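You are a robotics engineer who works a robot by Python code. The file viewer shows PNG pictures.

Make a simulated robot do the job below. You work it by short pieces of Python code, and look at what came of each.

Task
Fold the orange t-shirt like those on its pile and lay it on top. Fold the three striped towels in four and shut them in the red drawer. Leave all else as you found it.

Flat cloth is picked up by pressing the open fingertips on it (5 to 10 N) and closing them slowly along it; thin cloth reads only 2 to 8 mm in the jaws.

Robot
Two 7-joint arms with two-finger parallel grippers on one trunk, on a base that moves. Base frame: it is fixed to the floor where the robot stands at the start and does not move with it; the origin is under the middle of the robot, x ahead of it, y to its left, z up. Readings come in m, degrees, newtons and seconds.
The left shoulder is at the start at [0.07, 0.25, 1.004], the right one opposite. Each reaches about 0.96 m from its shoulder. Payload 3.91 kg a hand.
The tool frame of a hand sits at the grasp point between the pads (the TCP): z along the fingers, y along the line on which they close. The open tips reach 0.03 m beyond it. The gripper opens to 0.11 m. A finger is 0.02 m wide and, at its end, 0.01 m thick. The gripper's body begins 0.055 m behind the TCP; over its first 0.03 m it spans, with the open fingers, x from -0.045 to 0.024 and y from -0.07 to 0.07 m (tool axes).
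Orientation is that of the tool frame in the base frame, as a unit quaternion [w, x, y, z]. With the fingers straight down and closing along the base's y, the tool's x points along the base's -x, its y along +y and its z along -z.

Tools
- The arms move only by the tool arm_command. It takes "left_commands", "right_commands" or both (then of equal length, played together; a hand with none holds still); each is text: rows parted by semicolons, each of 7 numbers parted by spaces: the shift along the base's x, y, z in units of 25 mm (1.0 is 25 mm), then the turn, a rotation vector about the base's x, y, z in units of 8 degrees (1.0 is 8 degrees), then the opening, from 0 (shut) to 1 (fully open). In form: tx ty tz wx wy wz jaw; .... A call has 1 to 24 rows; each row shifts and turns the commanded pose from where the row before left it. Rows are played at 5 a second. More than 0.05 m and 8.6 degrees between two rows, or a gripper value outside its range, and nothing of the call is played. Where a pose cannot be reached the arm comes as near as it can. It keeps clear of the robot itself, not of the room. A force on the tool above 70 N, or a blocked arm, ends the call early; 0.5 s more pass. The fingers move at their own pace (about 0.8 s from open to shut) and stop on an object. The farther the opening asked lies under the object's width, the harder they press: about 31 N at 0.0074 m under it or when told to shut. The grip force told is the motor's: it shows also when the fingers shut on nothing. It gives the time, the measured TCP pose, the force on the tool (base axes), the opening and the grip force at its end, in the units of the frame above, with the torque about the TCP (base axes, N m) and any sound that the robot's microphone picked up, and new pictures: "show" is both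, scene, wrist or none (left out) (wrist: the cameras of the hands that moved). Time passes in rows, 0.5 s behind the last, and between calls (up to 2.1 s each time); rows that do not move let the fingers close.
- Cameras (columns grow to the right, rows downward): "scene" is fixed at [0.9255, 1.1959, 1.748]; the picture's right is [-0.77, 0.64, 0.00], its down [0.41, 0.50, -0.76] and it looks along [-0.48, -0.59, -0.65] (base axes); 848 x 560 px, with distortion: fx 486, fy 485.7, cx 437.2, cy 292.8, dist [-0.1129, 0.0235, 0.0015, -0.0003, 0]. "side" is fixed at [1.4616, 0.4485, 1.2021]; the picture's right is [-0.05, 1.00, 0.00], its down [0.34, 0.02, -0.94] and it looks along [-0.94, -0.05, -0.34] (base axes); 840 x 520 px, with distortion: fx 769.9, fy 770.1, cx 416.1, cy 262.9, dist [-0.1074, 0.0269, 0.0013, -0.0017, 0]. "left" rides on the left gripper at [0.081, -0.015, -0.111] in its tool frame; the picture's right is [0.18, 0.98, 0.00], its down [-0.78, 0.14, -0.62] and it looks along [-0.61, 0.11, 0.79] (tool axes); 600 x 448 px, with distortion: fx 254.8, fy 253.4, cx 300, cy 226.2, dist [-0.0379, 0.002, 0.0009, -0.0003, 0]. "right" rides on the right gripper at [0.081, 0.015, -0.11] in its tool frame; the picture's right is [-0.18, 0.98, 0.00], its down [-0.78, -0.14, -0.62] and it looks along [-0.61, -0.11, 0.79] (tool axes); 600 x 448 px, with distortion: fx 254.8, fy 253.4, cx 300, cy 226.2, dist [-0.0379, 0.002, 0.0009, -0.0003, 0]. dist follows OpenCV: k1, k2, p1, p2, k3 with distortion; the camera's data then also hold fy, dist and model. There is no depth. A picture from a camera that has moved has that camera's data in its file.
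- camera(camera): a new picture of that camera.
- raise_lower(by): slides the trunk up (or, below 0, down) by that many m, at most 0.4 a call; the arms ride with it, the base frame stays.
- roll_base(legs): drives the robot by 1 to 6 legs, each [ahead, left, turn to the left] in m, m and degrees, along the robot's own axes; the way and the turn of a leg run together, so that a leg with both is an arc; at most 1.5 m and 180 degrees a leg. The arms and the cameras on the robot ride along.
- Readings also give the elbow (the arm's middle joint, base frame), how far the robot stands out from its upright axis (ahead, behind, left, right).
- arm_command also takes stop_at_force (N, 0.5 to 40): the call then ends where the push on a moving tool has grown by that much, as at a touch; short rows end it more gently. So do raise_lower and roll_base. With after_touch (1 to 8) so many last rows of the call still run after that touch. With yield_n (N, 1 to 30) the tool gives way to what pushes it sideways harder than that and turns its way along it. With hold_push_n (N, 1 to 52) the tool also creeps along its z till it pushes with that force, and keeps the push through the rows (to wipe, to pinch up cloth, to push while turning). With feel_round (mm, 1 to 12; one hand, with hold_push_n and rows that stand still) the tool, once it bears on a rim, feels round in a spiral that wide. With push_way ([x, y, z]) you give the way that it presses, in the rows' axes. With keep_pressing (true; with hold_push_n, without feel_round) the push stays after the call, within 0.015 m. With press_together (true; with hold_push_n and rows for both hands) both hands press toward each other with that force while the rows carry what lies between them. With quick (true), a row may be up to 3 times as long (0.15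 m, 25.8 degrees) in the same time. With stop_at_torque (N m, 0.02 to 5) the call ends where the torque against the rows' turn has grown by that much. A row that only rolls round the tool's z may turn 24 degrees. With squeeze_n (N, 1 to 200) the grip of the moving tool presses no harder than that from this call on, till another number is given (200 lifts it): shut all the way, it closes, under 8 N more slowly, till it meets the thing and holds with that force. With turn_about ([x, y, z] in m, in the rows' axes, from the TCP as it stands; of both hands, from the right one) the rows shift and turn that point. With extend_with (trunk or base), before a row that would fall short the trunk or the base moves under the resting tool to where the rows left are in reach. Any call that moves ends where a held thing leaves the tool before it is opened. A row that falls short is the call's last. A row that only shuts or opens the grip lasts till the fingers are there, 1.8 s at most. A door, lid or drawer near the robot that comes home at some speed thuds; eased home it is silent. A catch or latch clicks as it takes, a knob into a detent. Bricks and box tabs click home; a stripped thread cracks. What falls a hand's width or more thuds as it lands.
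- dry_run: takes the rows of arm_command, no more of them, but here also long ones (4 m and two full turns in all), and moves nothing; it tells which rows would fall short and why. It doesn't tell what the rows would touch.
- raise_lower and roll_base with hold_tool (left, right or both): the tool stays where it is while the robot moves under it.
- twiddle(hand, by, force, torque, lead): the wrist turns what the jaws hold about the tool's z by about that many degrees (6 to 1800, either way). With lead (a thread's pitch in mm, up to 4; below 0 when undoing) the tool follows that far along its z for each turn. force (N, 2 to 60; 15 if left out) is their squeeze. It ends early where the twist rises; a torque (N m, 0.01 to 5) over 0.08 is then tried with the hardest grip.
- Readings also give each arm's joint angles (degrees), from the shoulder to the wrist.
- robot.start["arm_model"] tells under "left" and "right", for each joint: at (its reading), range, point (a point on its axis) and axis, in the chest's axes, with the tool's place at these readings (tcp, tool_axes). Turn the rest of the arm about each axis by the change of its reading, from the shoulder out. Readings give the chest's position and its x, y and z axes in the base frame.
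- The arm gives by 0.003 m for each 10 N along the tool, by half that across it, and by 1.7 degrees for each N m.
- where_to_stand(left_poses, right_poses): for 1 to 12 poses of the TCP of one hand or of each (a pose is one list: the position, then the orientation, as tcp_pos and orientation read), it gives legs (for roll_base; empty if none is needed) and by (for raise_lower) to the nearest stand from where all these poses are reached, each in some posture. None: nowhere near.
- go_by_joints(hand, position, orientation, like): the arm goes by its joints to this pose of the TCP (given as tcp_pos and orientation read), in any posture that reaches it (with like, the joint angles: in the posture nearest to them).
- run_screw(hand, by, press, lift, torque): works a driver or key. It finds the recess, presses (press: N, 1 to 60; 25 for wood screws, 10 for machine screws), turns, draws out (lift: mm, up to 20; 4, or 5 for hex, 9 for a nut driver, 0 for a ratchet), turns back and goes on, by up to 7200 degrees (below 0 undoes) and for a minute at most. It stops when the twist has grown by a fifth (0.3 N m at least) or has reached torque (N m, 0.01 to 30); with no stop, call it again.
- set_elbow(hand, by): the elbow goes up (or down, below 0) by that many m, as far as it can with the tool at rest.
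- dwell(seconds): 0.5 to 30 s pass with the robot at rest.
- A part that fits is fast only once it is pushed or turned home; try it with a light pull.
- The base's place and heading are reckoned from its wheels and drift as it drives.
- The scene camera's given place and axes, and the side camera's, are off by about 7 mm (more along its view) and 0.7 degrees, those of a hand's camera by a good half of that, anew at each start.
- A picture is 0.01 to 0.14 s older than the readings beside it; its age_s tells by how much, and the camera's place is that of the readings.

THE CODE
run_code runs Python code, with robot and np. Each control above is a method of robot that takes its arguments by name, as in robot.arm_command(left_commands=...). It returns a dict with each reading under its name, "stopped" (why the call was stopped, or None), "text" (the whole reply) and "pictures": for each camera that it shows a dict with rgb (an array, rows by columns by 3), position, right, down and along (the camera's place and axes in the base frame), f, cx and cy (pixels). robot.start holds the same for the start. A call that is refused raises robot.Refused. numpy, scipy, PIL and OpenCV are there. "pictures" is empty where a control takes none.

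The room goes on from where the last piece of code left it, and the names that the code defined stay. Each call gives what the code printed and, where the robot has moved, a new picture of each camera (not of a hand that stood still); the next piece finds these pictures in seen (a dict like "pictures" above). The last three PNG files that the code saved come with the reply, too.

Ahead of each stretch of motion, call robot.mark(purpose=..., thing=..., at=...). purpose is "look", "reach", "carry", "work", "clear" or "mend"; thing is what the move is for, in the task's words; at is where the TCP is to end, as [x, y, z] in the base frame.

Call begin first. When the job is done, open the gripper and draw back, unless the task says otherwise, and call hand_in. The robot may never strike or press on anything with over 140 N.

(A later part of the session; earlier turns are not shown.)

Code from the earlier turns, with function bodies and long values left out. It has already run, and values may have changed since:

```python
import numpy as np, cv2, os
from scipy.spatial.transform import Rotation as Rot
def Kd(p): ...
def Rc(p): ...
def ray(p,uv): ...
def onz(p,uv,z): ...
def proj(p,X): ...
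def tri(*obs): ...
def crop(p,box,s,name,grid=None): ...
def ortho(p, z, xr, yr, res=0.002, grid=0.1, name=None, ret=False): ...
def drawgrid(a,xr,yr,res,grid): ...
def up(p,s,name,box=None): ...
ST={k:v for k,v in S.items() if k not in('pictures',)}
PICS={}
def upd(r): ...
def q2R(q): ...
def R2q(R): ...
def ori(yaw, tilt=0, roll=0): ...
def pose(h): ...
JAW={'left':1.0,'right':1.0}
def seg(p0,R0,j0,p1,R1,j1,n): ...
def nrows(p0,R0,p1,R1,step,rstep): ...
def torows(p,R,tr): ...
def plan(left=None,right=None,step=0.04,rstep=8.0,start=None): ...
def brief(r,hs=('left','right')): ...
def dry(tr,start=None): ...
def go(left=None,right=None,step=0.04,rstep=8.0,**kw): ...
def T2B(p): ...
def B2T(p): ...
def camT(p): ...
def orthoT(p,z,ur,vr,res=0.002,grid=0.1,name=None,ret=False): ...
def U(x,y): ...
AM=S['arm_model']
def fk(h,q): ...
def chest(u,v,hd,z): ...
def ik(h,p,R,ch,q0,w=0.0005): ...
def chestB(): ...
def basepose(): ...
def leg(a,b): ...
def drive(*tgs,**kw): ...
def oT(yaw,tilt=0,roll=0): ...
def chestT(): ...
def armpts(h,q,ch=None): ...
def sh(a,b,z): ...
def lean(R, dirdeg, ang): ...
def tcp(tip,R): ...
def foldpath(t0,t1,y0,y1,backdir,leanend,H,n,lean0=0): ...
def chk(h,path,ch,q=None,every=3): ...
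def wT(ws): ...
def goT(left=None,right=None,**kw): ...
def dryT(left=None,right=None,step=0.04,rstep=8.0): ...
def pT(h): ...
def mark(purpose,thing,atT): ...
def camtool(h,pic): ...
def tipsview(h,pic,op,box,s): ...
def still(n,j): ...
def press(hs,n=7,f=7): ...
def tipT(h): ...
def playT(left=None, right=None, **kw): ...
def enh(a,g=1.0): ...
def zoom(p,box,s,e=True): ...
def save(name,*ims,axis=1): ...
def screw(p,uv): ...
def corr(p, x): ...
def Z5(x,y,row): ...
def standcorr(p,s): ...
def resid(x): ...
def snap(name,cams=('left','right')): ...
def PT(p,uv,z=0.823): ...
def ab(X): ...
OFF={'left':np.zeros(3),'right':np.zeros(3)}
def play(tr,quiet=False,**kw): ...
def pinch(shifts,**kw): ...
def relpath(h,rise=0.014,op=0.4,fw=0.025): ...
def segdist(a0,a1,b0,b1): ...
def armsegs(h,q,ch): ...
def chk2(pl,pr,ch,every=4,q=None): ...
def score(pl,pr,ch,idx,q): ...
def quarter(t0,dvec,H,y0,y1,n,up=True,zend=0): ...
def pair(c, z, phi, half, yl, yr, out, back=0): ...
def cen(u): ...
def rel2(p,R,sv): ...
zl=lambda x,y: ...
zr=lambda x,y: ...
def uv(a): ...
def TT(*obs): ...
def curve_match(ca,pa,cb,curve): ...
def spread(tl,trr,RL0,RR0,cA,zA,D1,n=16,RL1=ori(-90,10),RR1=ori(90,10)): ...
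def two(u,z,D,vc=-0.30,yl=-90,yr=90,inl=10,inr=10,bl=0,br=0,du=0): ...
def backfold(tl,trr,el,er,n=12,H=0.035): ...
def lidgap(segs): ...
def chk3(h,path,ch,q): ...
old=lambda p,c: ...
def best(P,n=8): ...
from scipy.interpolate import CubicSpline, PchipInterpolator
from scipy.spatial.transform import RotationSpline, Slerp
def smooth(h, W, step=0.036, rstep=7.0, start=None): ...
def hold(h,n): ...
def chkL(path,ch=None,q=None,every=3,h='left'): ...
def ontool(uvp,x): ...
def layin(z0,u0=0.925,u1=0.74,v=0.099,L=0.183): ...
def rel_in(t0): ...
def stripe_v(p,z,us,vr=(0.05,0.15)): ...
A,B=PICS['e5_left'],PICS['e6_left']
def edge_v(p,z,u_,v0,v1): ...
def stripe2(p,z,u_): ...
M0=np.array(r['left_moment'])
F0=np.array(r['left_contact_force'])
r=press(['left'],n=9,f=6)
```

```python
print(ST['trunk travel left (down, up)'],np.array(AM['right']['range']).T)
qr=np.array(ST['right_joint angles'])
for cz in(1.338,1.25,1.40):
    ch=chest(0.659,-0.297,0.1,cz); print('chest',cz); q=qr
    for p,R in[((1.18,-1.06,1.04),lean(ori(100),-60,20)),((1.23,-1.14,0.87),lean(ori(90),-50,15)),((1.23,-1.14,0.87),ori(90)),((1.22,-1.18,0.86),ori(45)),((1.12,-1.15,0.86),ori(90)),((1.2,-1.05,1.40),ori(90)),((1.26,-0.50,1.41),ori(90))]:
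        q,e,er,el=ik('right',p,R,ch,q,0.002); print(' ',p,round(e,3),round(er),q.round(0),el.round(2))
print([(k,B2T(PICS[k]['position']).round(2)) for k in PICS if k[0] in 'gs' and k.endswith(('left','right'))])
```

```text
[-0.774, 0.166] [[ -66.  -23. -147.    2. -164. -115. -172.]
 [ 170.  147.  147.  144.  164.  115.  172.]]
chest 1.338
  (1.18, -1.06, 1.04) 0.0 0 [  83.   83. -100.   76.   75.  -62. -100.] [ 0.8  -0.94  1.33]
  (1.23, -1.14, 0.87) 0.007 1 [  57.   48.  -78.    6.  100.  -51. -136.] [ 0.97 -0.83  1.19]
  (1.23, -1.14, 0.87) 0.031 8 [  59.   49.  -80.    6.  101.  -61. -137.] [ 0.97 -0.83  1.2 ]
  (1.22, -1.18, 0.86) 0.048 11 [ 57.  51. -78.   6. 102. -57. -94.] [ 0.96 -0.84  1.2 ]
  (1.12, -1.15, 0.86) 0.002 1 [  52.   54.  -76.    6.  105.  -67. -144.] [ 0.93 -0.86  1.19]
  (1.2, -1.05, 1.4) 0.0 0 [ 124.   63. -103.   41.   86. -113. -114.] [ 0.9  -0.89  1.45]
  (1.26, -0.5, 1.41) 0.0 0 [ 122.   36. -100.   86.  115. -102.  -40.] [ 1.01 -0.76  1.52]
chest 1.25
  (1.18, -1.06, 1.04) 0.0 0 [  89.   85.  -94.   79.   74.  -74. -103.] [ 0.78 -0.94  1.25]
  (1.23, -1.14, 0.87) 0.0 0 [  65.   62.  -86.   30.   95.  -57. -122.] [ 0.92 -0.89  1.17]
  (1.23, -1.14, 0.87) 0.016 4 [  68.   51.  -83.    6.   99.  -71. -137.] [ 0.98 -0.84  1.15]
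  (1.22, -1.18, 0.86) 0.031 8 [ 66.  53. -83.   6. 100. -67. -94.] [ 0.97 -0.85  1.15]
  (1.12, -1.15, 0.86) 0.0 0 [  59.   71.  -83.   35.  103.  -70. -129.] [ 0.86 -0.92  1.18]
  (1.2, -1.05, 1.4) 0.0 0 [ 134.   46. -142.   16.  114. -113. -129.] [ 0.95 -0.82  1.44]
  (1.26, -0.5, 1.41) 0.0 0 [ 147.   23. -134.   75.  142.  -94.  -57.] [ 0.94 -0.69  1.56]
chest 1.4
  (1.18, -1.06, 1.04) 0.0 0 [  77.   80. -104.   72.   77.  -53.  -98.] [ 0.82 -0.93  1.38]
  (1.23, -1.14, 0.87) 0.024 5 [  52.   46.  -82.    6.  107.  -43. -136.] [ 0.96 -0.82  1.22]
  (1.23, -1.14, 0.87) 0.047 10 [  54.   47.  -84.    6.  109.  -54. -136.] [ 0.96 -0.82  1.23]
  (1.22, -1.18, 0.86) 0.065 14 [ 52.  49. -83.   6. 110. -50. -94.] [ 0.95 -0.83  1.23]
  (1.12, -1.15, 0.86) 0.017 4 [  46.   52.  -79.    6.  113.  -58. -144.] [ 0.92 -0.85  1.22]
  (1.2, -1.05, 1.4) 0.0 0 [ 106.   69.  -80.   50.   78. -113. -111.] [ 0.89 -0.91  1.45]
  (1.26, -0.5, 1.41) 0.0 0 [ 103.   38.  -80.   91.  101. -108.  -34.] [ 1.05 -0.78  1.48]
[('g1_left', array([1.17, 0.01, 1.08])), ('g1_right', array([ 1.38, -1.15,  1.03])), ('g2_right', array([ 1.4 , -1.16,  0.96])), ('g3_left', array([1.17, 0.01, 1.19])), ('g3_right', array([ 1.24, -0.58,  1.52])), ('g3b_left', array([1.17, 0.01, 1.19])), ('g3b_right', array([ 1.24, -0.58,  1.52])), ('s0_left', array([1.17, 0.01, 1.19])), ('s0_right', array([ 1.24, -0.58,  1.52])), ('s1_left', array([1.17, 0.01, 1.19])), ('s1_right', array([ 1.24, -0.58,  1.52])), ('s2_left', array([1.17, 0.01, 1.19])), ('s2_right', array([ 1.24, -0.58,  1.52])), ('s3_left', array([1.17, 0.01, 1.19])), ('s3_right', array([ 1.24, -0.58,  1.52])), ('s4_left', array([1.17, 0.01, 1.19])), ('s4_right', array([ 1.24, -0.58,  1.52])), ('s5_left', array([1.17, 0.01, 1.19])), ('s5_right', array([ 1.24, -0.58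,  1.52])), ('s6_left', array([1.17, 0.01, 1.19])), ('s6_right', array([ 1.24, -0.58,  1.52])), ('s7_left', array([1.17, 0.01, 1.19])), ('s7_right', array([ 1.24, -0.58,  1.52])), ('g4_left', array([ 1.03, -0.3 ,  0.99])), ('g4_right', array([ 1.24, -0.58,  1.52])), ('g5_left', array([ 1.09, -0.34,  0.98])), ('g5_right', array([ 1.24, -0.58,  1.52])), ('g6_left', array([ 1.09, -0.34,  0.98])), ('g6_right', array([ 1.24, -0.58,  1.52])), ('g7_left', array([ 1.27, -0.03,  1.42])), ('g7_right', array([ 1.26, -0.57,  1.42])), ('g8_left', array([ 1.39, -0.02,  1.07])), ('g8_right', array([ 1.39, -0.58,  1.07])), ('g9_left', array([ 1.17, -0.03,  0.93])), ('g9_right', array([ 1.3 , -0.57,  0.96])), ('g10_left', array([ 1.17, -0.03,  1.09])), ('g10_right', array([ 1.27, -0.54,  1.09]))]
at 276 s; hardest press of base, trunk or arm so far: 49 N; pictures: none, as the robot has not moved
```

```python
ql=np.array([49.,2,-61,59,42,-87,48])
for st in[(0.812,-0.34,2),(0.80,-0.38,0)]:
  for cz in(1.24,1.34,1.44):
    ch=chest(*st,cz); print(st,cz)
    W=[((1.305,-0.3125,0.855),ori(0)),((1.305,-0.3125,1.06),ori(0)),((1.16,-0.04,1.065),ori(-48)),((1.0,0.09,1.055),lean(ori(-86),180,5)),((0.935,0.099,1.04),lean(ori(-90),180,6)),((0.925,0.099,0.895),ori(-90)),((0.83,0.099,0.78),lean(ori(-90),0,8)),((0.737,0.099,0.70),lean(ori(-90),0,6))]
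    chk3('left',W,ch,ql)
```

```text
(0.812, -0.34, 2) 1.24
  [ 1.3  -0.31  0.86] 0.0 0 [  41.   14.  -61.  100.   44. -106.   64.] [1.14 0.01 0.95] lid 0.292
  [ 1.3  -0.31  1.06] 0.0 0 [  69.   17.  -65.  108.   75. -113.   82.] [1.24 0.02 1.11] lid 0.346
  [ 1.16 -0.04  1.06] 0.0 0 [  61.   69.  -55.  142.   90. -103.   20.] [1.01 0.29 1.17] lid 0.158
  [1.   0.09 1.06] 0.034 9 [ 85. 114. -87. 142. 101. -94. -60.] [0.71 0.28 1.25] lid 0.204
  [0.94 0.1  1.04] 0.047 12 [ 107.  131. -103.  142.   97. -107.  -77.] [0.63 0.22 1.16] lid 0.162
  [0.92 0.1  0.9 ] 0.026 6 [ 109.  145. -135.  142.   60.  -85.  -87.] [0.57 0.14 1.12] lid 0.086
  [0.83 0.1  0.78] 0.04 6 [  85.  145. -145.  134.   53.  -44.  -93.] [0.54 0.14 1.25] lid 0.052
  [0.74 0.1  0.7 ] 0.106 14 [  84.  145. -145.  122.   71.  -44. -114.] [0.54 0.14 1.26] lid -0.001
(0.812, -0.34, 2) 1.34
  [ 1.3  -0.31  0.86] 0.0 0 [ 36.  14. -65.  91.  39. -95.  60.] [1.11 0.   1.03] lid 0.292
  [ 1.3  -0.31  1.06] 0.0 0 [  53.   15.  -62.  106.   58. -113.   73.] [1.19 0.01 1.12] lid 0.34
  [ 1.16 -0.04  1.06] 0.0 0 [ 44.  68. -58. 140.  72. -95.  16.] [0.98 0.28 1.23] lid 0.216
  [1.   0.09 1.06] 0.024 6 [ 55. 110. -87. 142.  82. -68. -55.] [0.77 0.29 1.41] lid 0.206
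  [0.94 0.1  1.04] 0.033 9 [  73.  122. -111.  142.   78.  -69.  -72.] [0.67 0.26 1.39] lid 0.169
  [0.92 0.1  0.9 ] 0.0 0 [  76.  106. -145.  137.   30.  -47.  -38.] [0.76 0.3  1.35] lid 0.123
  [0.83 0.1  0.78] 0.0 0 [  37.   79. -142.  120.  -32.  -45.   31.] [0.9  0.31 1.26] lid 0.075
  [0.74 0.1  0.7 ] 0.0 0 [  19.   64. -139.  103.  -41.  -51.   50.] [0.91 0.27 1.16] lid 0.076
(0.812, -0.34, 2) 1.44
  [ 1.3  -0.31  0.86] 0.0 0 [ 33.  11. -68.  77.  35. -82.  56.] [ 1.09 -0.02  1.11] lid 0.328
  [ 1.3  -0.31  1.06] 0.0 0 [  42.   14.  -61.  101.   45. -107.   65.] [1.14 0.   1.15] lid 0.342
  [ 1.16 -0.04  1.06] 0.0 0 [ 32.  65. -62. 133.  57. -86.  13.] [0.97 0.27 1.29] lid 0.276
  [1.   0.09 1.06] 0.0 0 [ 20. 100. -75. 140.  53. -54. -33.] [0.85 0.31 1.49] lid 0.229
  [0.94 0.1  1.04] 0.0 0 [ 16. 104. -85. 142.  40. -45. -32.] [0.84 0.31 1.51] lid 0.216
  [0.92 0.1  0.9 ] 0.0 0 [  7.  85. -88. 123.  15. -39. -14.] [0.87 0.31 1.38] lid 0.123
  [0.83 0.1  0.78] 0.0 0 [-13.  70. -84. 103. -27. -35.  18.] [0.83 0.28 1.29] lid 0.075
  [0.74 0.1  0.7 ] 0.0 0 [-21.  58. -82.  83. -42. -30.  31.] [0.78 0.24 1.23] lid 0.076
(0.8, -0.38, 0) 1.24
  [ 1.3  -0.31  0.86] 0.0 0 [  40.   21.  -58.  103.   46. -105.   62.] [1.13 0.   0.96] lid 0.293
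  [ 1.3  -0.31  1.06] 0.0 0 [  68.   24.  -63.  111.   76. -113.   79.] [1.22 0.02 1.11] lid 0.347
  [ 1.16 -0.04  1.06] 0.0 0 [ 62.  80. -58. 140.  91. -97.  11.] [0.95 0.26 1.21] lid 0.199
  [1.   0.09 1.06] 0.014 4 [ 75. 122. -81. 142.  98. -88. -66.] [0.68 0.22 1.29] lid 0.219
  [0.94 0.1  1.04] 0.025 7 [ 85. 135. -91. 142.  96. -91. -83.] [0.6  0.17 1.27] lid 0.185
  [0.92 0.1  0.9 ] 0.005 1 [  94.  139. -128.  142.   60.  -72.  -81.] [0.58 0.14 1.21] lid 0.115
  [0.83 0.1  0.78] 0.022 4 [  86.  145. -145.  130.   52.  -41.  -93.] [0.55 0.11 1.25] lid 0.062
  [0.74 0.1  0.7 ] 0.088 12 [  86.  145. -145.  117.   73.  -43. -115.] [0.55 0.11 1.25] lid -0.002
(0.8, -0.38, 0) 1.34
  [ 1.3  -0.31  0.86] 0.0 0 [ 35.  21. -62.  94.  41. -94.  58.] [ 1.1  -0.    1.04] lid 0.296
  [ 1.3  -0.31  1.06] 0.0 0 [  51.   22.  -58.  109.   59. -113.   70.] [1.17 0.01 1.11] lid 0.337
  [ 1.16 -0.04  1.06] 0.0 0 [ 42.  78. -57. 138.  74. -87.   9.] [0.94 0.26 1.28] lid 0.264
  [1.   0.09 1.06] 0.006 1 [ 42. 117. -80. 142.  80. -58. -57.] [0.76 0.24 1.47] lid 0.225
  [0.94 0.1  1.04] 0.013 3 [ 47. 124. -95. 142.  77. -52. -70.] [0.72 0.21 1.48] lid 0.197
  [0.92 0.1  0.9 ] 0.0 0 [  57.  107. -127.  133.   34.  -38.  -39.] [0.78 0.26 1.39] lid 0.123
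  [0.83 0.1  0.78] 0.0 0 [  29.   84. -132.  116.  -35.  -37.   33.] [0.89 0.27 1.29] lid 0.075
  [0.74 0.1  0.7 ] 0.0 0 [  13.   68. -131.   99.  -46.  -45.   53.] [0.9  0.24 1.18] lid 0.076
(0.8, -0.38, 0) 1.44
  [ 1.3  -0.31  0.86] 0.0 0 [ 32.  17. -65.  80.  36. -81.  54.] [ 1.08 -0.02  1.12] lid 0.335
  [ 1.3  -0.31  1.06] 0.0 0 [  41.   21.  -59.  103.   47. -106.   63.] [1.13 0.   1.16] lid 0.345
  [ 1.16 -0.04  1.06] 0.0 0 [ 31.  74. -61. 131.  60. -79.   8.] [0.95 0.25 1.34] lid 0.323
  [1.   0.09 1.06] 0.0 0 [ 19. 105. -75. 136.  59. -46. -40.] [0.85 0.26 1.52] lid 0.229
  [0.94 0.1  1.04] 0.0 0 [ 16. 108. -86. 137.  47. -38. -38.] [0.84 0.26 1.54] lid 0.216
  [0.92 0.1  0.9 ] 0.0 0 [  9.  88. -90. 119.  17. -32. -14.] [0.88 0.27 1.41] lid 0.123
  [0.83 0.1  0.78] 0.0 0 [-14.  73. -83.  99. -31. -30.  25.] [0.84 0.25 1.31] lid 0.075
  [0.74 0.1  0.7 ] 0.0 0 [-22.  59. -80.  80. -48. -27.  40.] [0.79 0.21 1.24] lid 0.076
at 276 s; hardest press of base, trunk or arm so far: 49 N; pictures: none, as the robot has not moved
```

```python
def smooth2(WL,WR,**kw):
    a=smooth('left',WL,**kw); b=smooth('right',WR,**kw); n=max(len(a),len(b))
    def rs(h,path):
        if len(path)==n: return path
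        p0,R0=pT(h); P=np.array([p0]+[w[0] for w in path]); Rs=Rot.concatenate([R0]+[w[1] for w in path]); J=[JAW[h]]+[w[2] for w in path]
        t=np.linspace(0,1,len(P)); tt=np.linspace(0,1,n+1)[1:]; Pp=PchipInterpolator(t,P)(tt); Rr=Slerp(t,Rs)(tt)
        return [(Pp[i],Rr[i],float(np.interp(tt[i],t,J))) for i in range(n)]
    return rs('left',a),rs('right',b)
OFF['left']=np.array([0,0,-0.002])
WL=[((0.855,0.12,0.78),ori(-90),0.42),((0.89,0.10,0.88),ori(-90,5),0.5),((1.0,0.02,0.98),ori(-88,22),0.6),((1.05,-0.06,1.118),ori(-85,45),0.6)]
WR=[((1.10,-0.72,1.08),ori(92,0),0.4),((1.03,-0.99,1.04),lean(ori(100),-60,20),0.36)]
pl,pr=smooth2(WL,WR)
chk2(pl,pr,chestT()); chkL(pl,every=3)
d=dryT(left=pl,right=pr); print(len(pl),d['text'][:200])
if d['text'].count('every row')>=1 and 'short' not in d['text']:
    mark('reach','yellow striped towel',(1.18,-1.05,1.04))
    r=playT(left=pl,right=pr)
    if not r['stopped']:
        r=drive((0.81,-0.36,0))
        print(pT('right')[0],pT('left')[0])
        snap('y0',('right','left'))
        orthoT(PICS['y0_right'],0.84,(1.0,1.38),(-1.29,-0.91),0.0004,0.05,'a.png')
```

```text
0 L 0.0 0 [ 18.  72. -92. 108.  26. -39. -20.] [0.77 0.33 1.2 ] R 0.0 0 [ 86.  47. -95. 122.  84. -80.  -9.] [ 1.02 -0.83  1.32] gap 0.39 ('upper', 'upper')
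4 L 0.0 0 [ 23.  86. -89. 127.  36. -44. -27.] [0.75 0.35 1.29] R 0.0 0 [ 86.  66. -96. 124.  84. -81. -30.] [ 0.91 -0.91  1.32] gap 0.39 ('upper', 'upper')
8 L 0.0 0 [ 33.  89. -79. 132.  64. -48. -41.] [0.75 0.35 1.32] R 0.0 0 [ 86.  82. -97. 121.  83. -81. -53.] [ 0.8  -0.94  1.33] gap 0.39 ('upper', 'upper')
12 L 0.0 0 [ 42.  84. -71. 132.  87. -51. -47.] [0.77 0.35 1.3 ] R 0.0 0 [ 84.  95. -99. 116.  73. -76. -71.] [ 0.71 -0.95  1.34] gap 0.39 ('upper', 'upper')
16 L 0.0 0 [ 48.  82. -62. 133. 108. -49. -48.] [0.79 0.35 1.3 ] R 0.0 0 [  81.  104. -102.  108.   65.  -62.  -87.] [ 0.65 -0.94  1.35] gap 0.39 ('upper', 'upper')
0 [0.85 0.12 0.71] 0.0 0 [ 18.  72. -92. 108.  26. -39. -20.] [0.77 0.33 1.2 ] lid 0.083 gap 0.39 ('upper', 'upper')
3 [0.86 0.12 0.81] 0.0 0 [ 21.  82. -90. 123.  31. -44. -23.] [0.75 0.35 1.27] lid 0.09 gap 0.39 ('upper', 'upper')
6 [0.9  0.09 0.89] 0.0 0 [ 27.  89. -84. 132.  49. -46. -34.] [0.74 0.35 1.32] lid 0.111 gap 0.39 ('upper', 'upper')
9 [0.97 0.05 0.95] 0.0 0 [ 35.  87. -77. 132.  70. -50. -43.] [0.76 0.35 1.31] lid 0.149 gap 0.39 ('upper', 'upper')
12 [1.02 0.   1.01] 0.0 0 [ 42.  84. -71. 132.  87. -51. -47.] [0.78 0.35 1.3 ] lid 0.196 gap 0.39 ('upper', 'upper')
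15 [ 1.04 -0.04  1.09] 0.0 0 [ 47.  82. -65. 132. 104. -50. -48.] [0.79 0.35 1.3 ] lid 0.253 gap 0.324 ('fingers', 'body')
16 [ 1.05 -0.06  1.12] 0.0 0 [ 48.  82. -62. 133. 108. -49. -48.] [0.79 0.35 1.3 ] lid 0.275 gap 0.3 ('fingers', 'body')
every row is in reach
17 every row is in reach
t 280.9 chest z 1.3388 []
  left T=[ 1.0503 -0.0597  1.1182] err=[0.0003 0.0003 0.0002] 0.6deg F=[0.6, -0.4, -0.6] open=0.0644 elbowT=[0.79 0.35 1.3 ] q=[ 49.  82. -63. 134. 108. -48. -48.]
  right T=[ 1.0299 -0.9913  1.0397] err=[ 0.0002 -0.0013 -0.0003] 0.4deg F=[-0.4, 0.5, 0.2] open=0.041 elbowT=[ 0.65 -0.94  1.35] q=[  82.  104. -102.  108.   65.  -63.  -88.]
legs [[0.1512, -0.0628, -0.1]] stopped None now [ 0.807 -0.365 -0.2  ]
[ 1.1769 -1.0584  1.0403] [ 1.2026 -0.127   1.1184]
at 283 s; hardest press of base, trunk or arm so far: 49 N; pictures: scene, right, left, side, a.png
```

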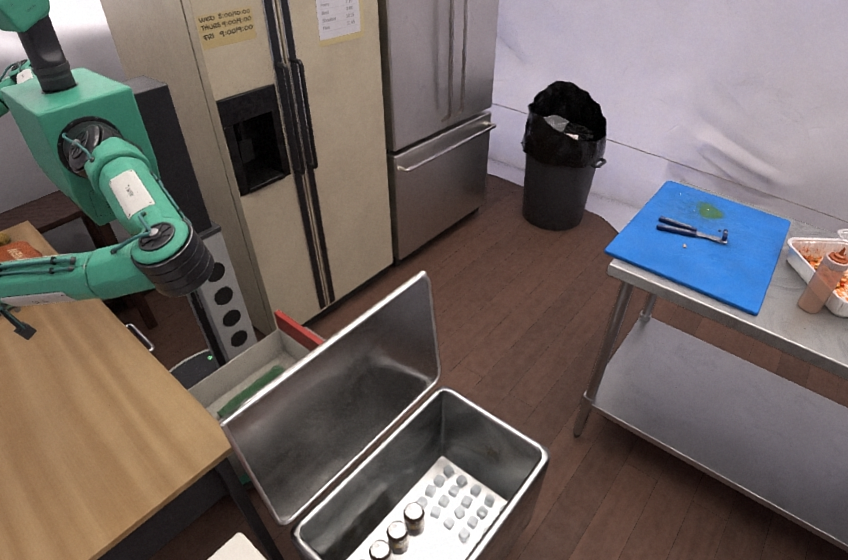

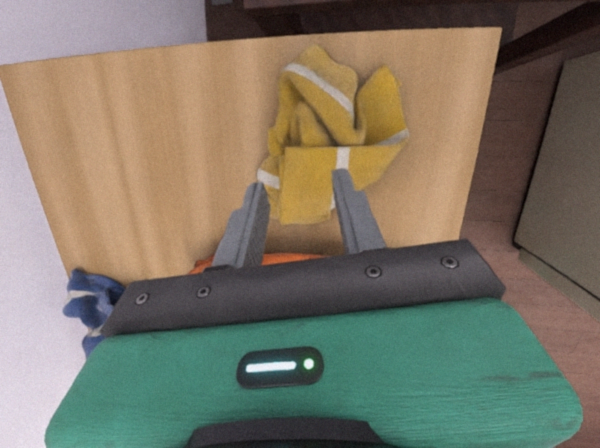

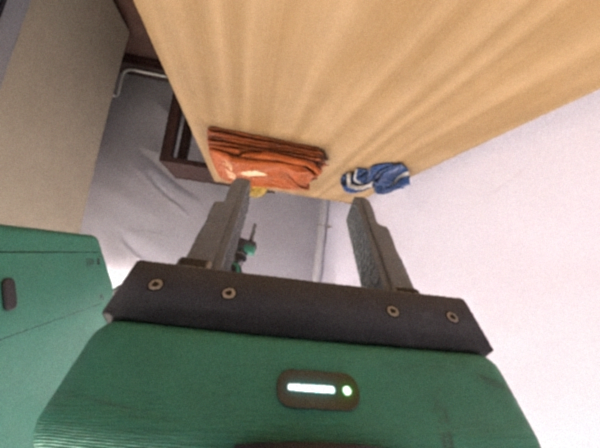

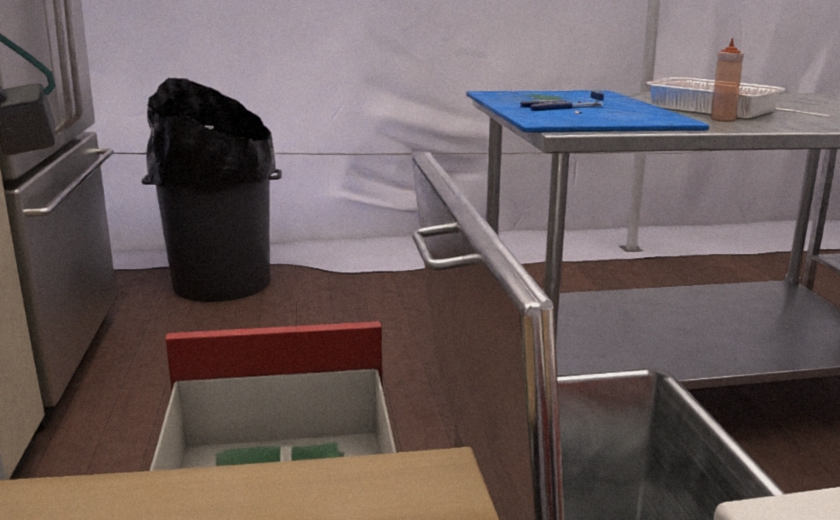

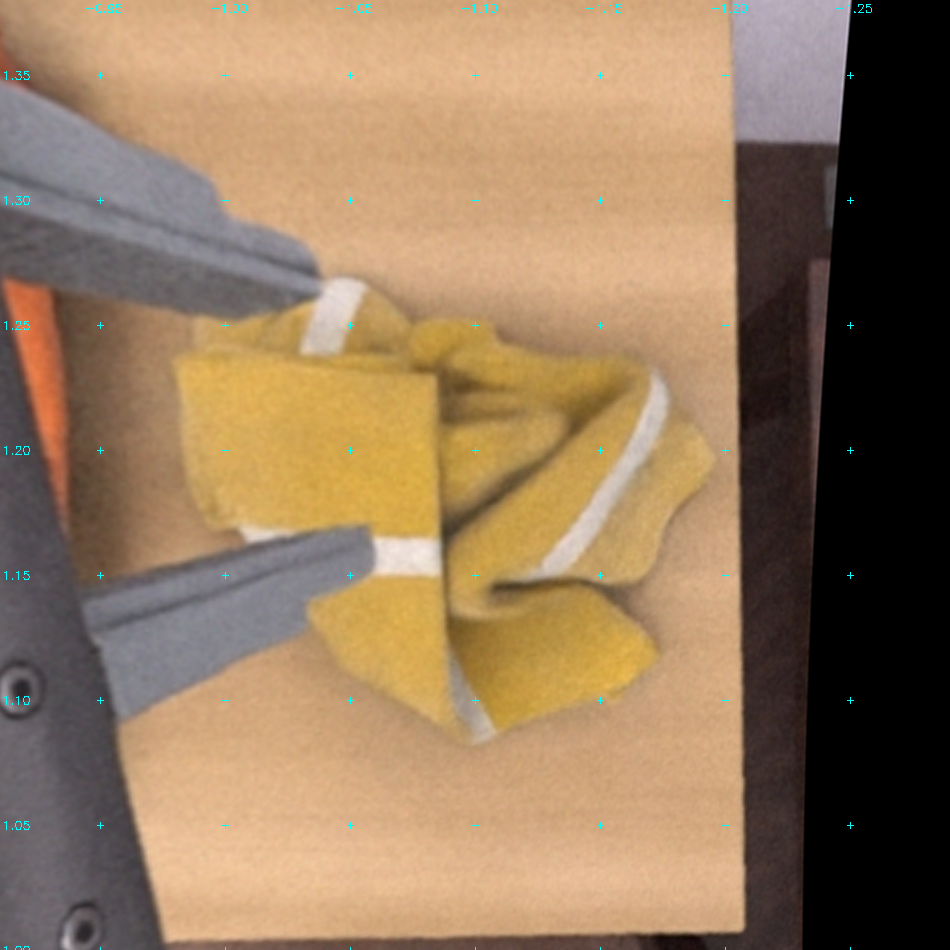

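```python
save('a.png',zoom(PICS['y0_right'],(240,30,430,240),5))
ch=chestT(); qr=np.array(ST['right_joint angles'])
for nm,R in[('45',lean(ori(90),180,45)),('55',lean(ori(90),180,55)),('50 y105',lean(ori(105),195,50)),('60 y110',lean(ori(110),200,60))]:
    print(nm); z=R.apply([0,0,1]); tip=np.array([1.213,-1.073,0.875])
    pa=smooth('right',[(tcp(tip,R)-0.07*z,R,0.3),(tcp(tip,R),R,0.3)])
    chkL(pa,h='right',every=5)
    print(dryT(right=pa)['text'][:300])
```

```text
45
0 [ 1.21 -1.06  1.04] 0.0 0 [  82.   97. -101.  101.   70.  -70.  -89.] [ 0.85 -1.01  1.34] lid 0.938 gap 0.39 ('upper', 'upper')
5 [ 1.28 -1.07  0.99] 0.0 0 [  77.   69. -102.   62.   87.  -94. -100.] [ 1.03 -0.98  1.3 ] lid 0.938 gap 0.39 ('upper', 'upper')
10 [ 1.23 -1.07  0.9 ] 0.0 0 [  63.   56. -104.   39.   95.  -99. -108.] [ 1.09 -0.94  1.23] lid 0.938 gap 0.39 ('upper', 'upper')
every row is in reach
every row is in reach
55
0 [ 1.21 -1.06  1.04] 0.0 0 [  82.   97. -101.  101.   70.  -70.  -89.] [ 0.85 -1.01  1.34] lid 0.938 gap 0.39 ('upper', 'upper')
5 [ 1.29 -1.07  0.99] 0.0 0 [  77.   67. -103.   60.   86.  -95. -100.] [ 1.05 -0.97  1.3 ] lid 0.938 gap 0.39 ('upper', 'upper')
10 [ 1.27 -1.07  0.91] 0.008 2 [  61.   38. -103.    6.   88. -109. -125.] [ 1.16 -0.85  1.18] lid 0.938 gap 0.39 ('upper', 'upper')
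11 [ 1.24 -1.07  0.89] 0.0 0 [  59.   44. -102.   15.   89. -108. -120.] [ 1.13 -0.88  1.18] lid 0.938 gap 0.39 ('upper', 'upper')
right hand would fall short: row 10 (row 10: the arm is stretched; short by 0.012 m and 5.0 degrees; another posture of the arm reaches the last pose; with extend_with the robot looks for a place from which the rows are in reach)
right hand would fall short: row 10 (row 10: the arm is stretched; short by 0.012 m and 5.0 degrees; another posture of the arm reaches the last pose; with extend_with the robot looks for a place from which the rows are in reach)
50 y105
0 [ 1.21 -1.06  1.04] 0.0 0 [  82.   97. -101.  102.   69.  -70.  -89.] [ 0.85 -1.01  1.34] lid 0.938 gap 0.39 ('upper', 'upper')
5 [ 1.28 -1.05  0.98] 0.0 0 [  78.   68. -104.   67.   82.  -94. -102.] [ 1.04 -0.98  1.3 ] lid 0.938 gap 0.39 ('upper', 'upper')
10 [ 1.24 -1.07  0.89] 0.0 0 [  65.   56. -108.   46.   86.  -99. -113.] [ 1.09 -0.94  1.23] lid 0.938 gap 0.39 ('upper', 'upper')
every row is in reach
every row is in reach
60 y110
0 [ 1.21 -1.05  1.03] 0.0 0 [  82.   96. -102.  102.   68.  -70.  -88.] [ 0.85 -1.01  1.34] lid 0.938 gap 0.39 ('upper', 'upper')
5 [ 1.29 -1.04  0.98] 0.0 0 [  78.   67. -105.   69.   79.  -95. -101.] [ 1.05 -0.97  1.3 ] lid 0.938 gap 0.39 ('upper', 'upper')
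10 [ 1.27 -1.05  0.91] 0.0 0 [  65.   45. -110.   33.   81. -106. -121.] [ 1.14 -0.89  1.21] lid 0.938 gap 0.39 ('upper', 'upper')
11 [ 1.24 -1.06  0.89] 0.0 0 [  63.   50. -110.   40.   81. -104. -118.] [ 1.11 -0.91  1.21] lid 0.938 gap 0.39 ('upper', 'upper')
every row is in reach
every row is in reach
at 283 s; hardest press of base, trunk or arm so far: 49 N; pictures: scene, side, a.png
```

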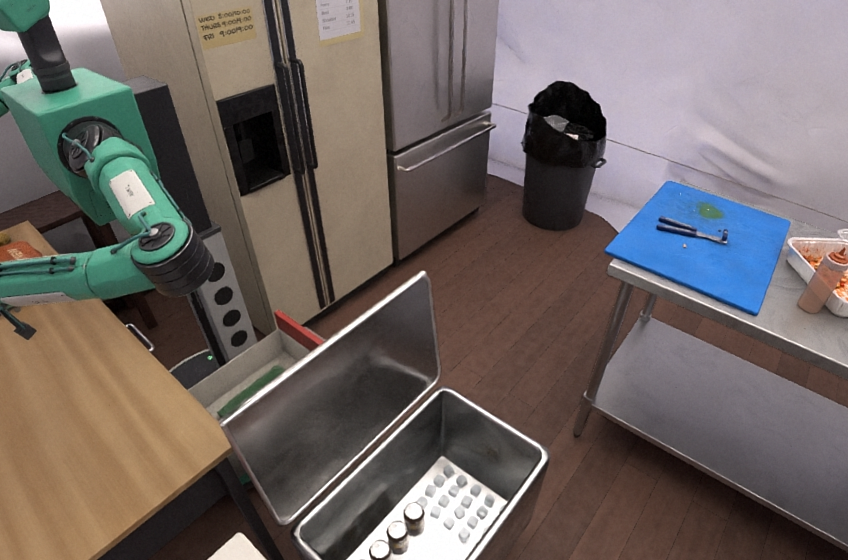

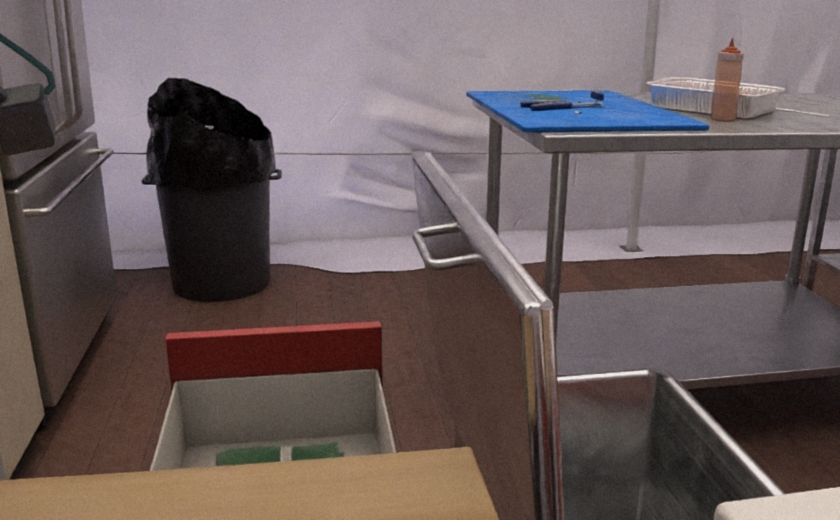

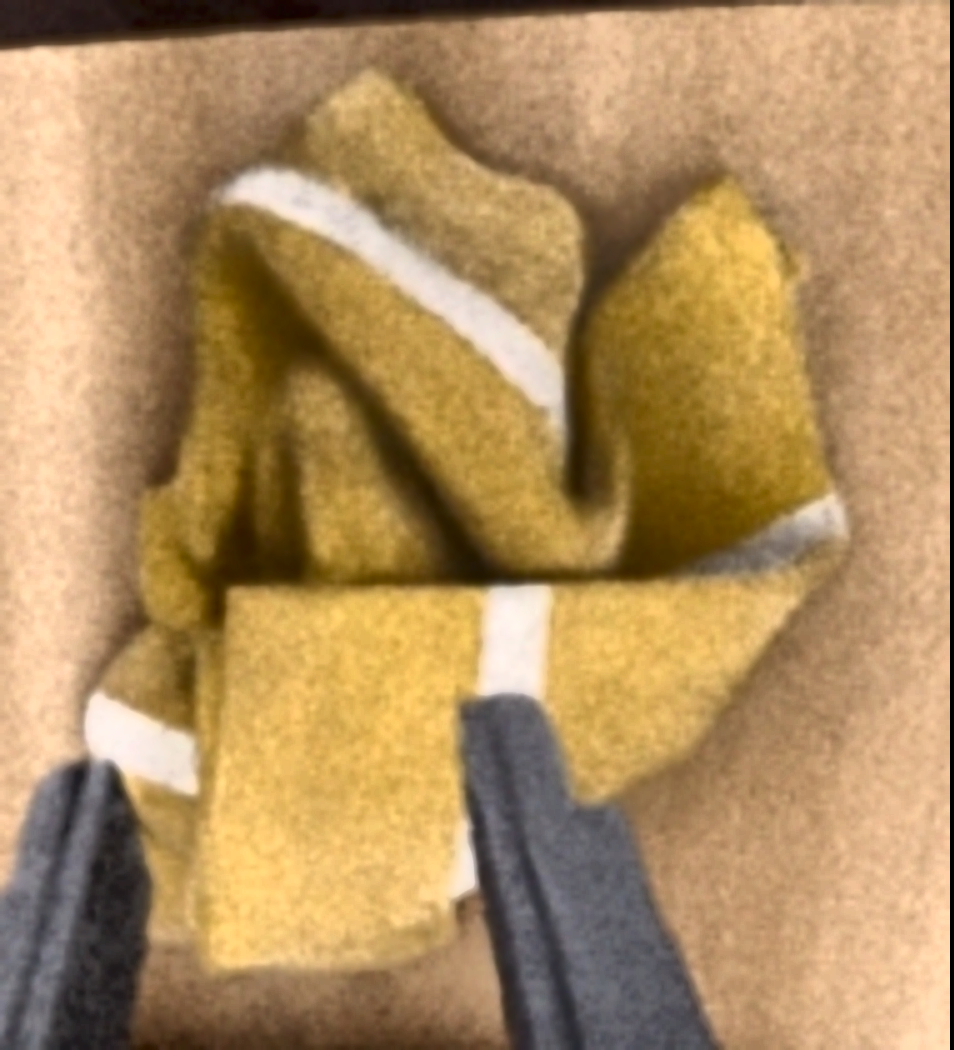

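```python
RY=lean(ori(98),188,50); z=RY.apply([0,0,1]); tip=np.array([1.213,-1.073,0.878])
pa=smooth('right',[(tcp(tip,RY)-0.07*z+[0,0,0.005],RY,0.3)])
print(dryT(right=pa)['text'][:100])
mark('reach','yellow striped towel',tcp(tip,RY))
r=playT(right=pa)
snap('y1',('right',))
crop(PICS['y1_right'],(160,20,460,260),4,'a.png',grid=20)
```

```text
every row is in reach
every row is in reach
t 286.3 chest z 1.3392 []
  right T=[ 1.2896 -1.0624  0.9467] err=[ 0.0007  0.     -0.0006] 0.3deg F=[-1.0, -0.1, 0.2] open=0.032 elbowT=[ 1.13 -0.91  1.24] q=[  70.   50. -108.   34.   89. -106. -116.]
at 286 s; hardest press of base, trunk or arm so far: 49 N; pictures: scene, right, side, a.png
```

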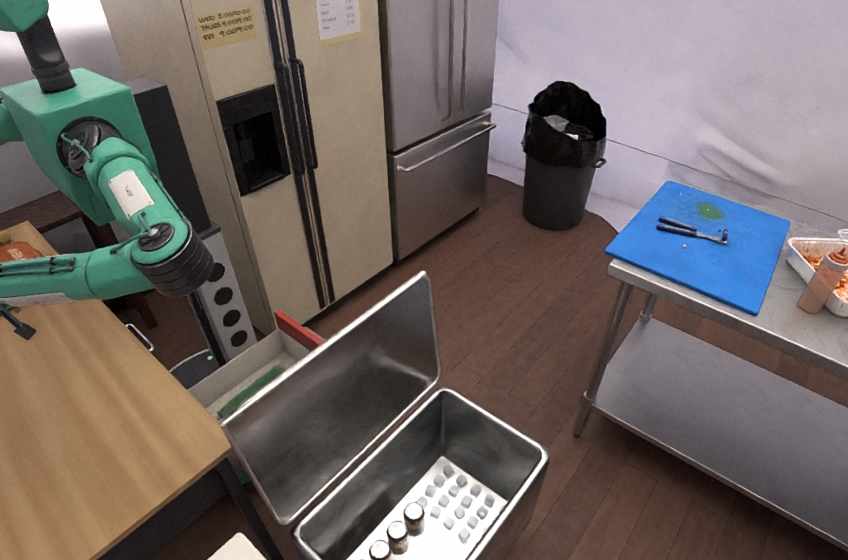

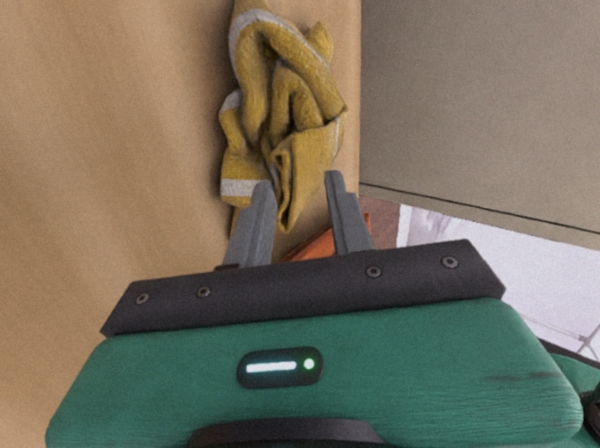

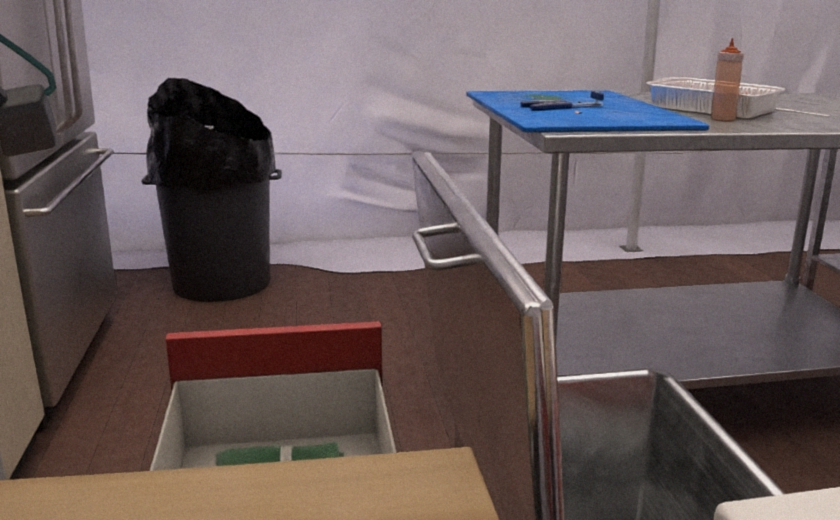

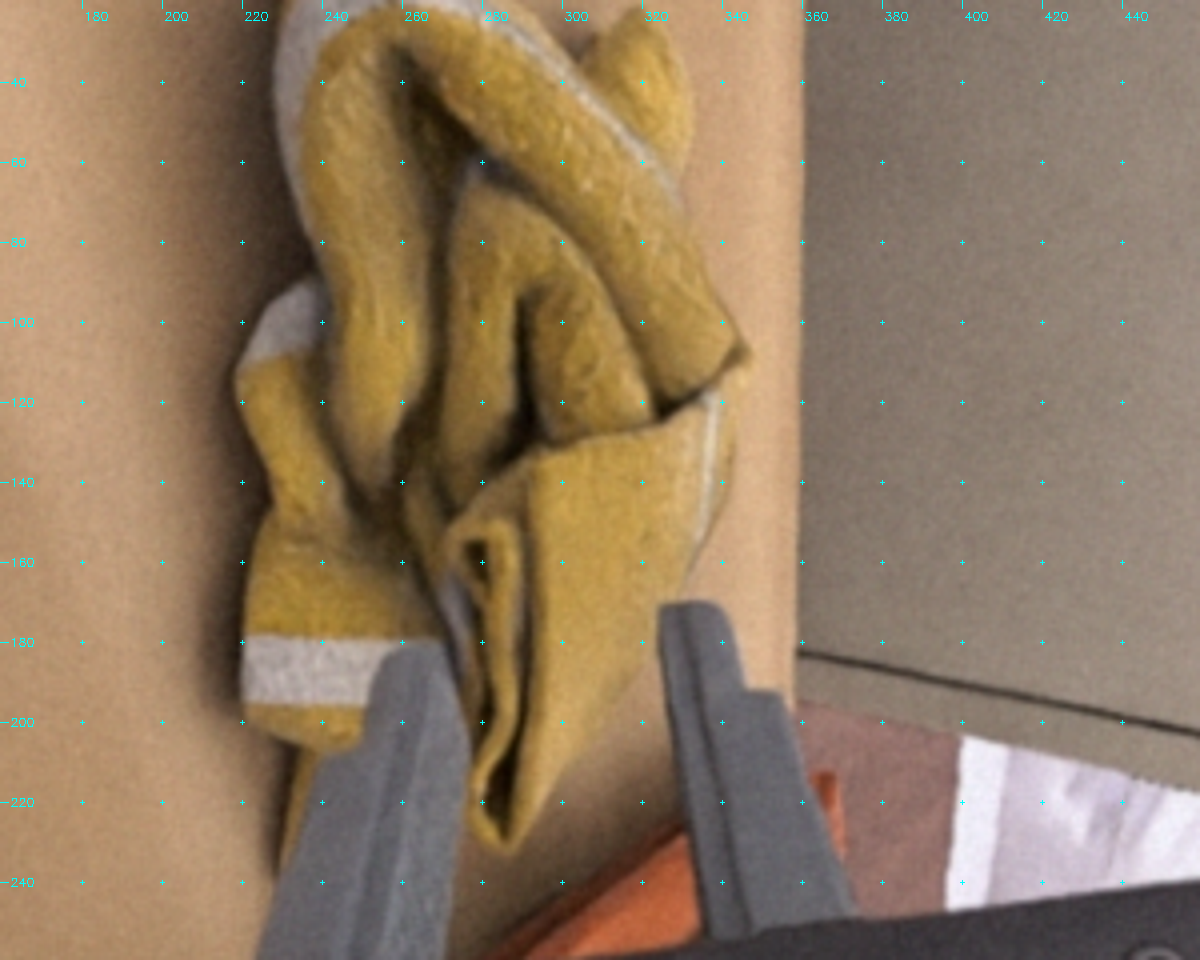

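```python
A,B=PICS['y0_right'],PICS['y1_right']
save('a.png',zoom(B,(250,110,350,240),9))
crop(A,(255,130,365,230),9,'b.png',grid=10)
print('corner',TT((A,(285.3,147.3)),(B,(292.5,132.5))))
print('stripe outer',TT((A,(337,147)),(B,(335.5,119))))
print('far loop',TT((A,(281,223)),(B,(286,232))))
print('2nd fold',curve_match(B,(281,149),A,[(279.5,150),(279,170),(278.5,190)]))
print('stripe lobe',TT((A,(258,168)),(B,(220,179))))
```

```text
corner (array([ 1.2192, -1.0875,  0.8831]), [0.0014, 0.0014])
stripe outer (array([ 1.1632, -1.0889,  0.8865]), [0.0011, 0.0011])
far loop (array([ 1.2287, -0.9928,  0.8697]), [0.0008, 0.0008])
2nd fold ((array([ 1.2279, -1.0773,  0.8767]), [0.0, 0.0]), (np.float64(279.37931034482756), np.float64(154.82758620689654)))
stripe lobe (array([ 1.267 , -1.0569,  0.8382]), [0.0008, 0.0008])
at 286 s; hardest press of base, trunk or arm so far: 49 N; pictures: a.png, b.png
```

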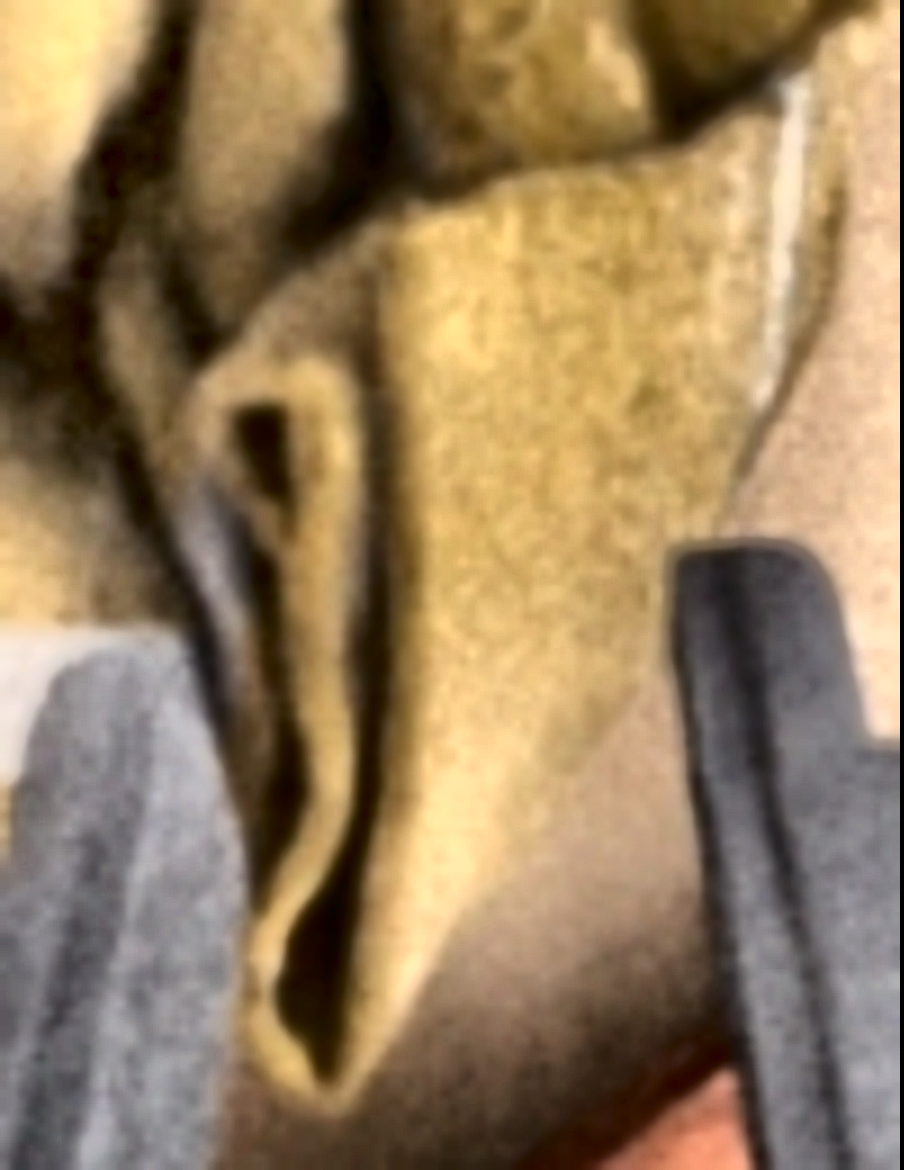

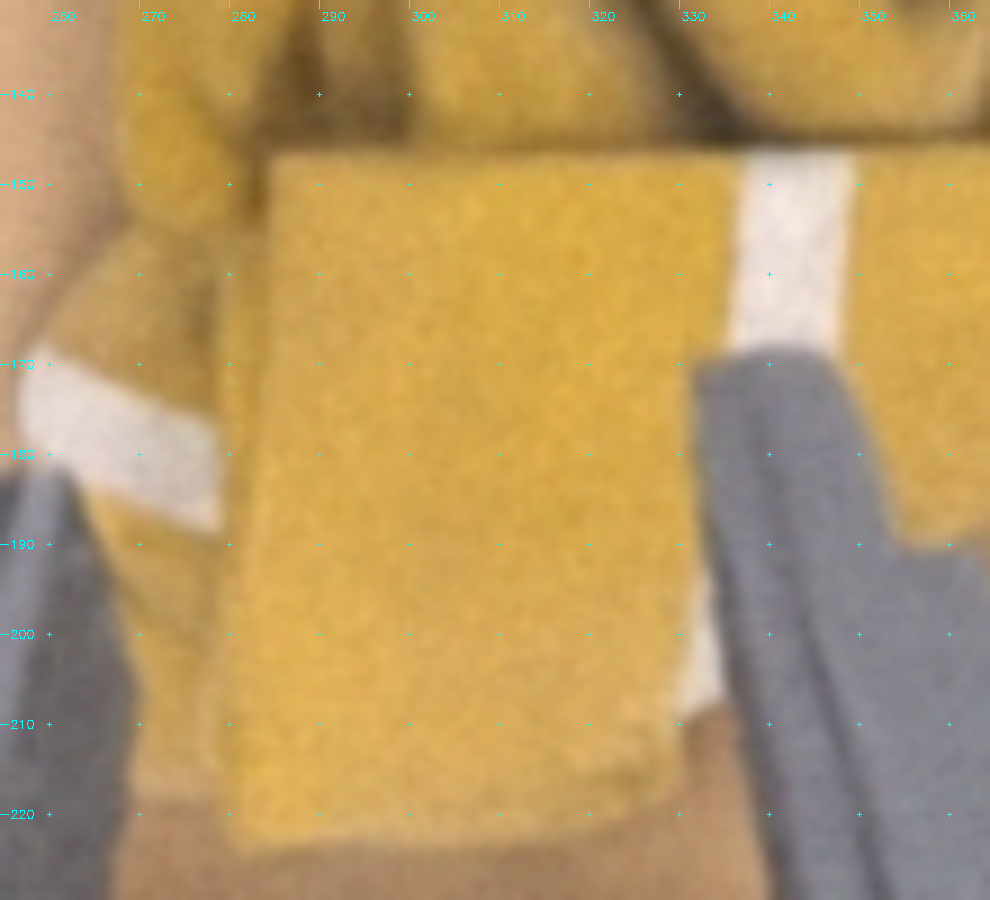

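```python
RY=lean(ori(98),188,57); zt=RY.apply([0,0,1]); nB=RY.apply([0,1,0]); nB=nB if nB[2]<0 else -nB
def EB(E,j,R=RY,n=nB): return (tcp(np.array(E)-0.11*j/2*n,R),R,j)
w1=EB((1.208,-1.103,0.872),0.27)
pa=smooth('right',[(w1[0]-0.025*zt+[0,0,0.004],RY,0.27),w1],step=0.02)
print(nB,dryT(right=pa)['text'][:200])
mark('reach','yellow striped towel',EB((1.202,-1.077,0.884),0.0)[0])
r=playT(right=pa)
snap('y2',('right',))
save('a.png',zoom(PICS['y2_right'],(200,90,400,270),5.5))
```

```text
every row is in reach
[ 0.5393  0.0758 -0.8387] every row is in reach
t 287.9 chest z 1.3392 []
  right T=[ 1.2252 -1.1007  0.9008] err=[0.0003 0.     0.    ] 0.2deg F=[-0.8, -0.1, 0.0] open=0.0291 elbowT=[ 1.12 -0.9   1.2 ] q=[  61.   49. -108.   24.   88. -105. -123.]
at 288 s; hardest press of base, trunk or arm so far: 49 N; pictures: scene, right, side, a.png
```

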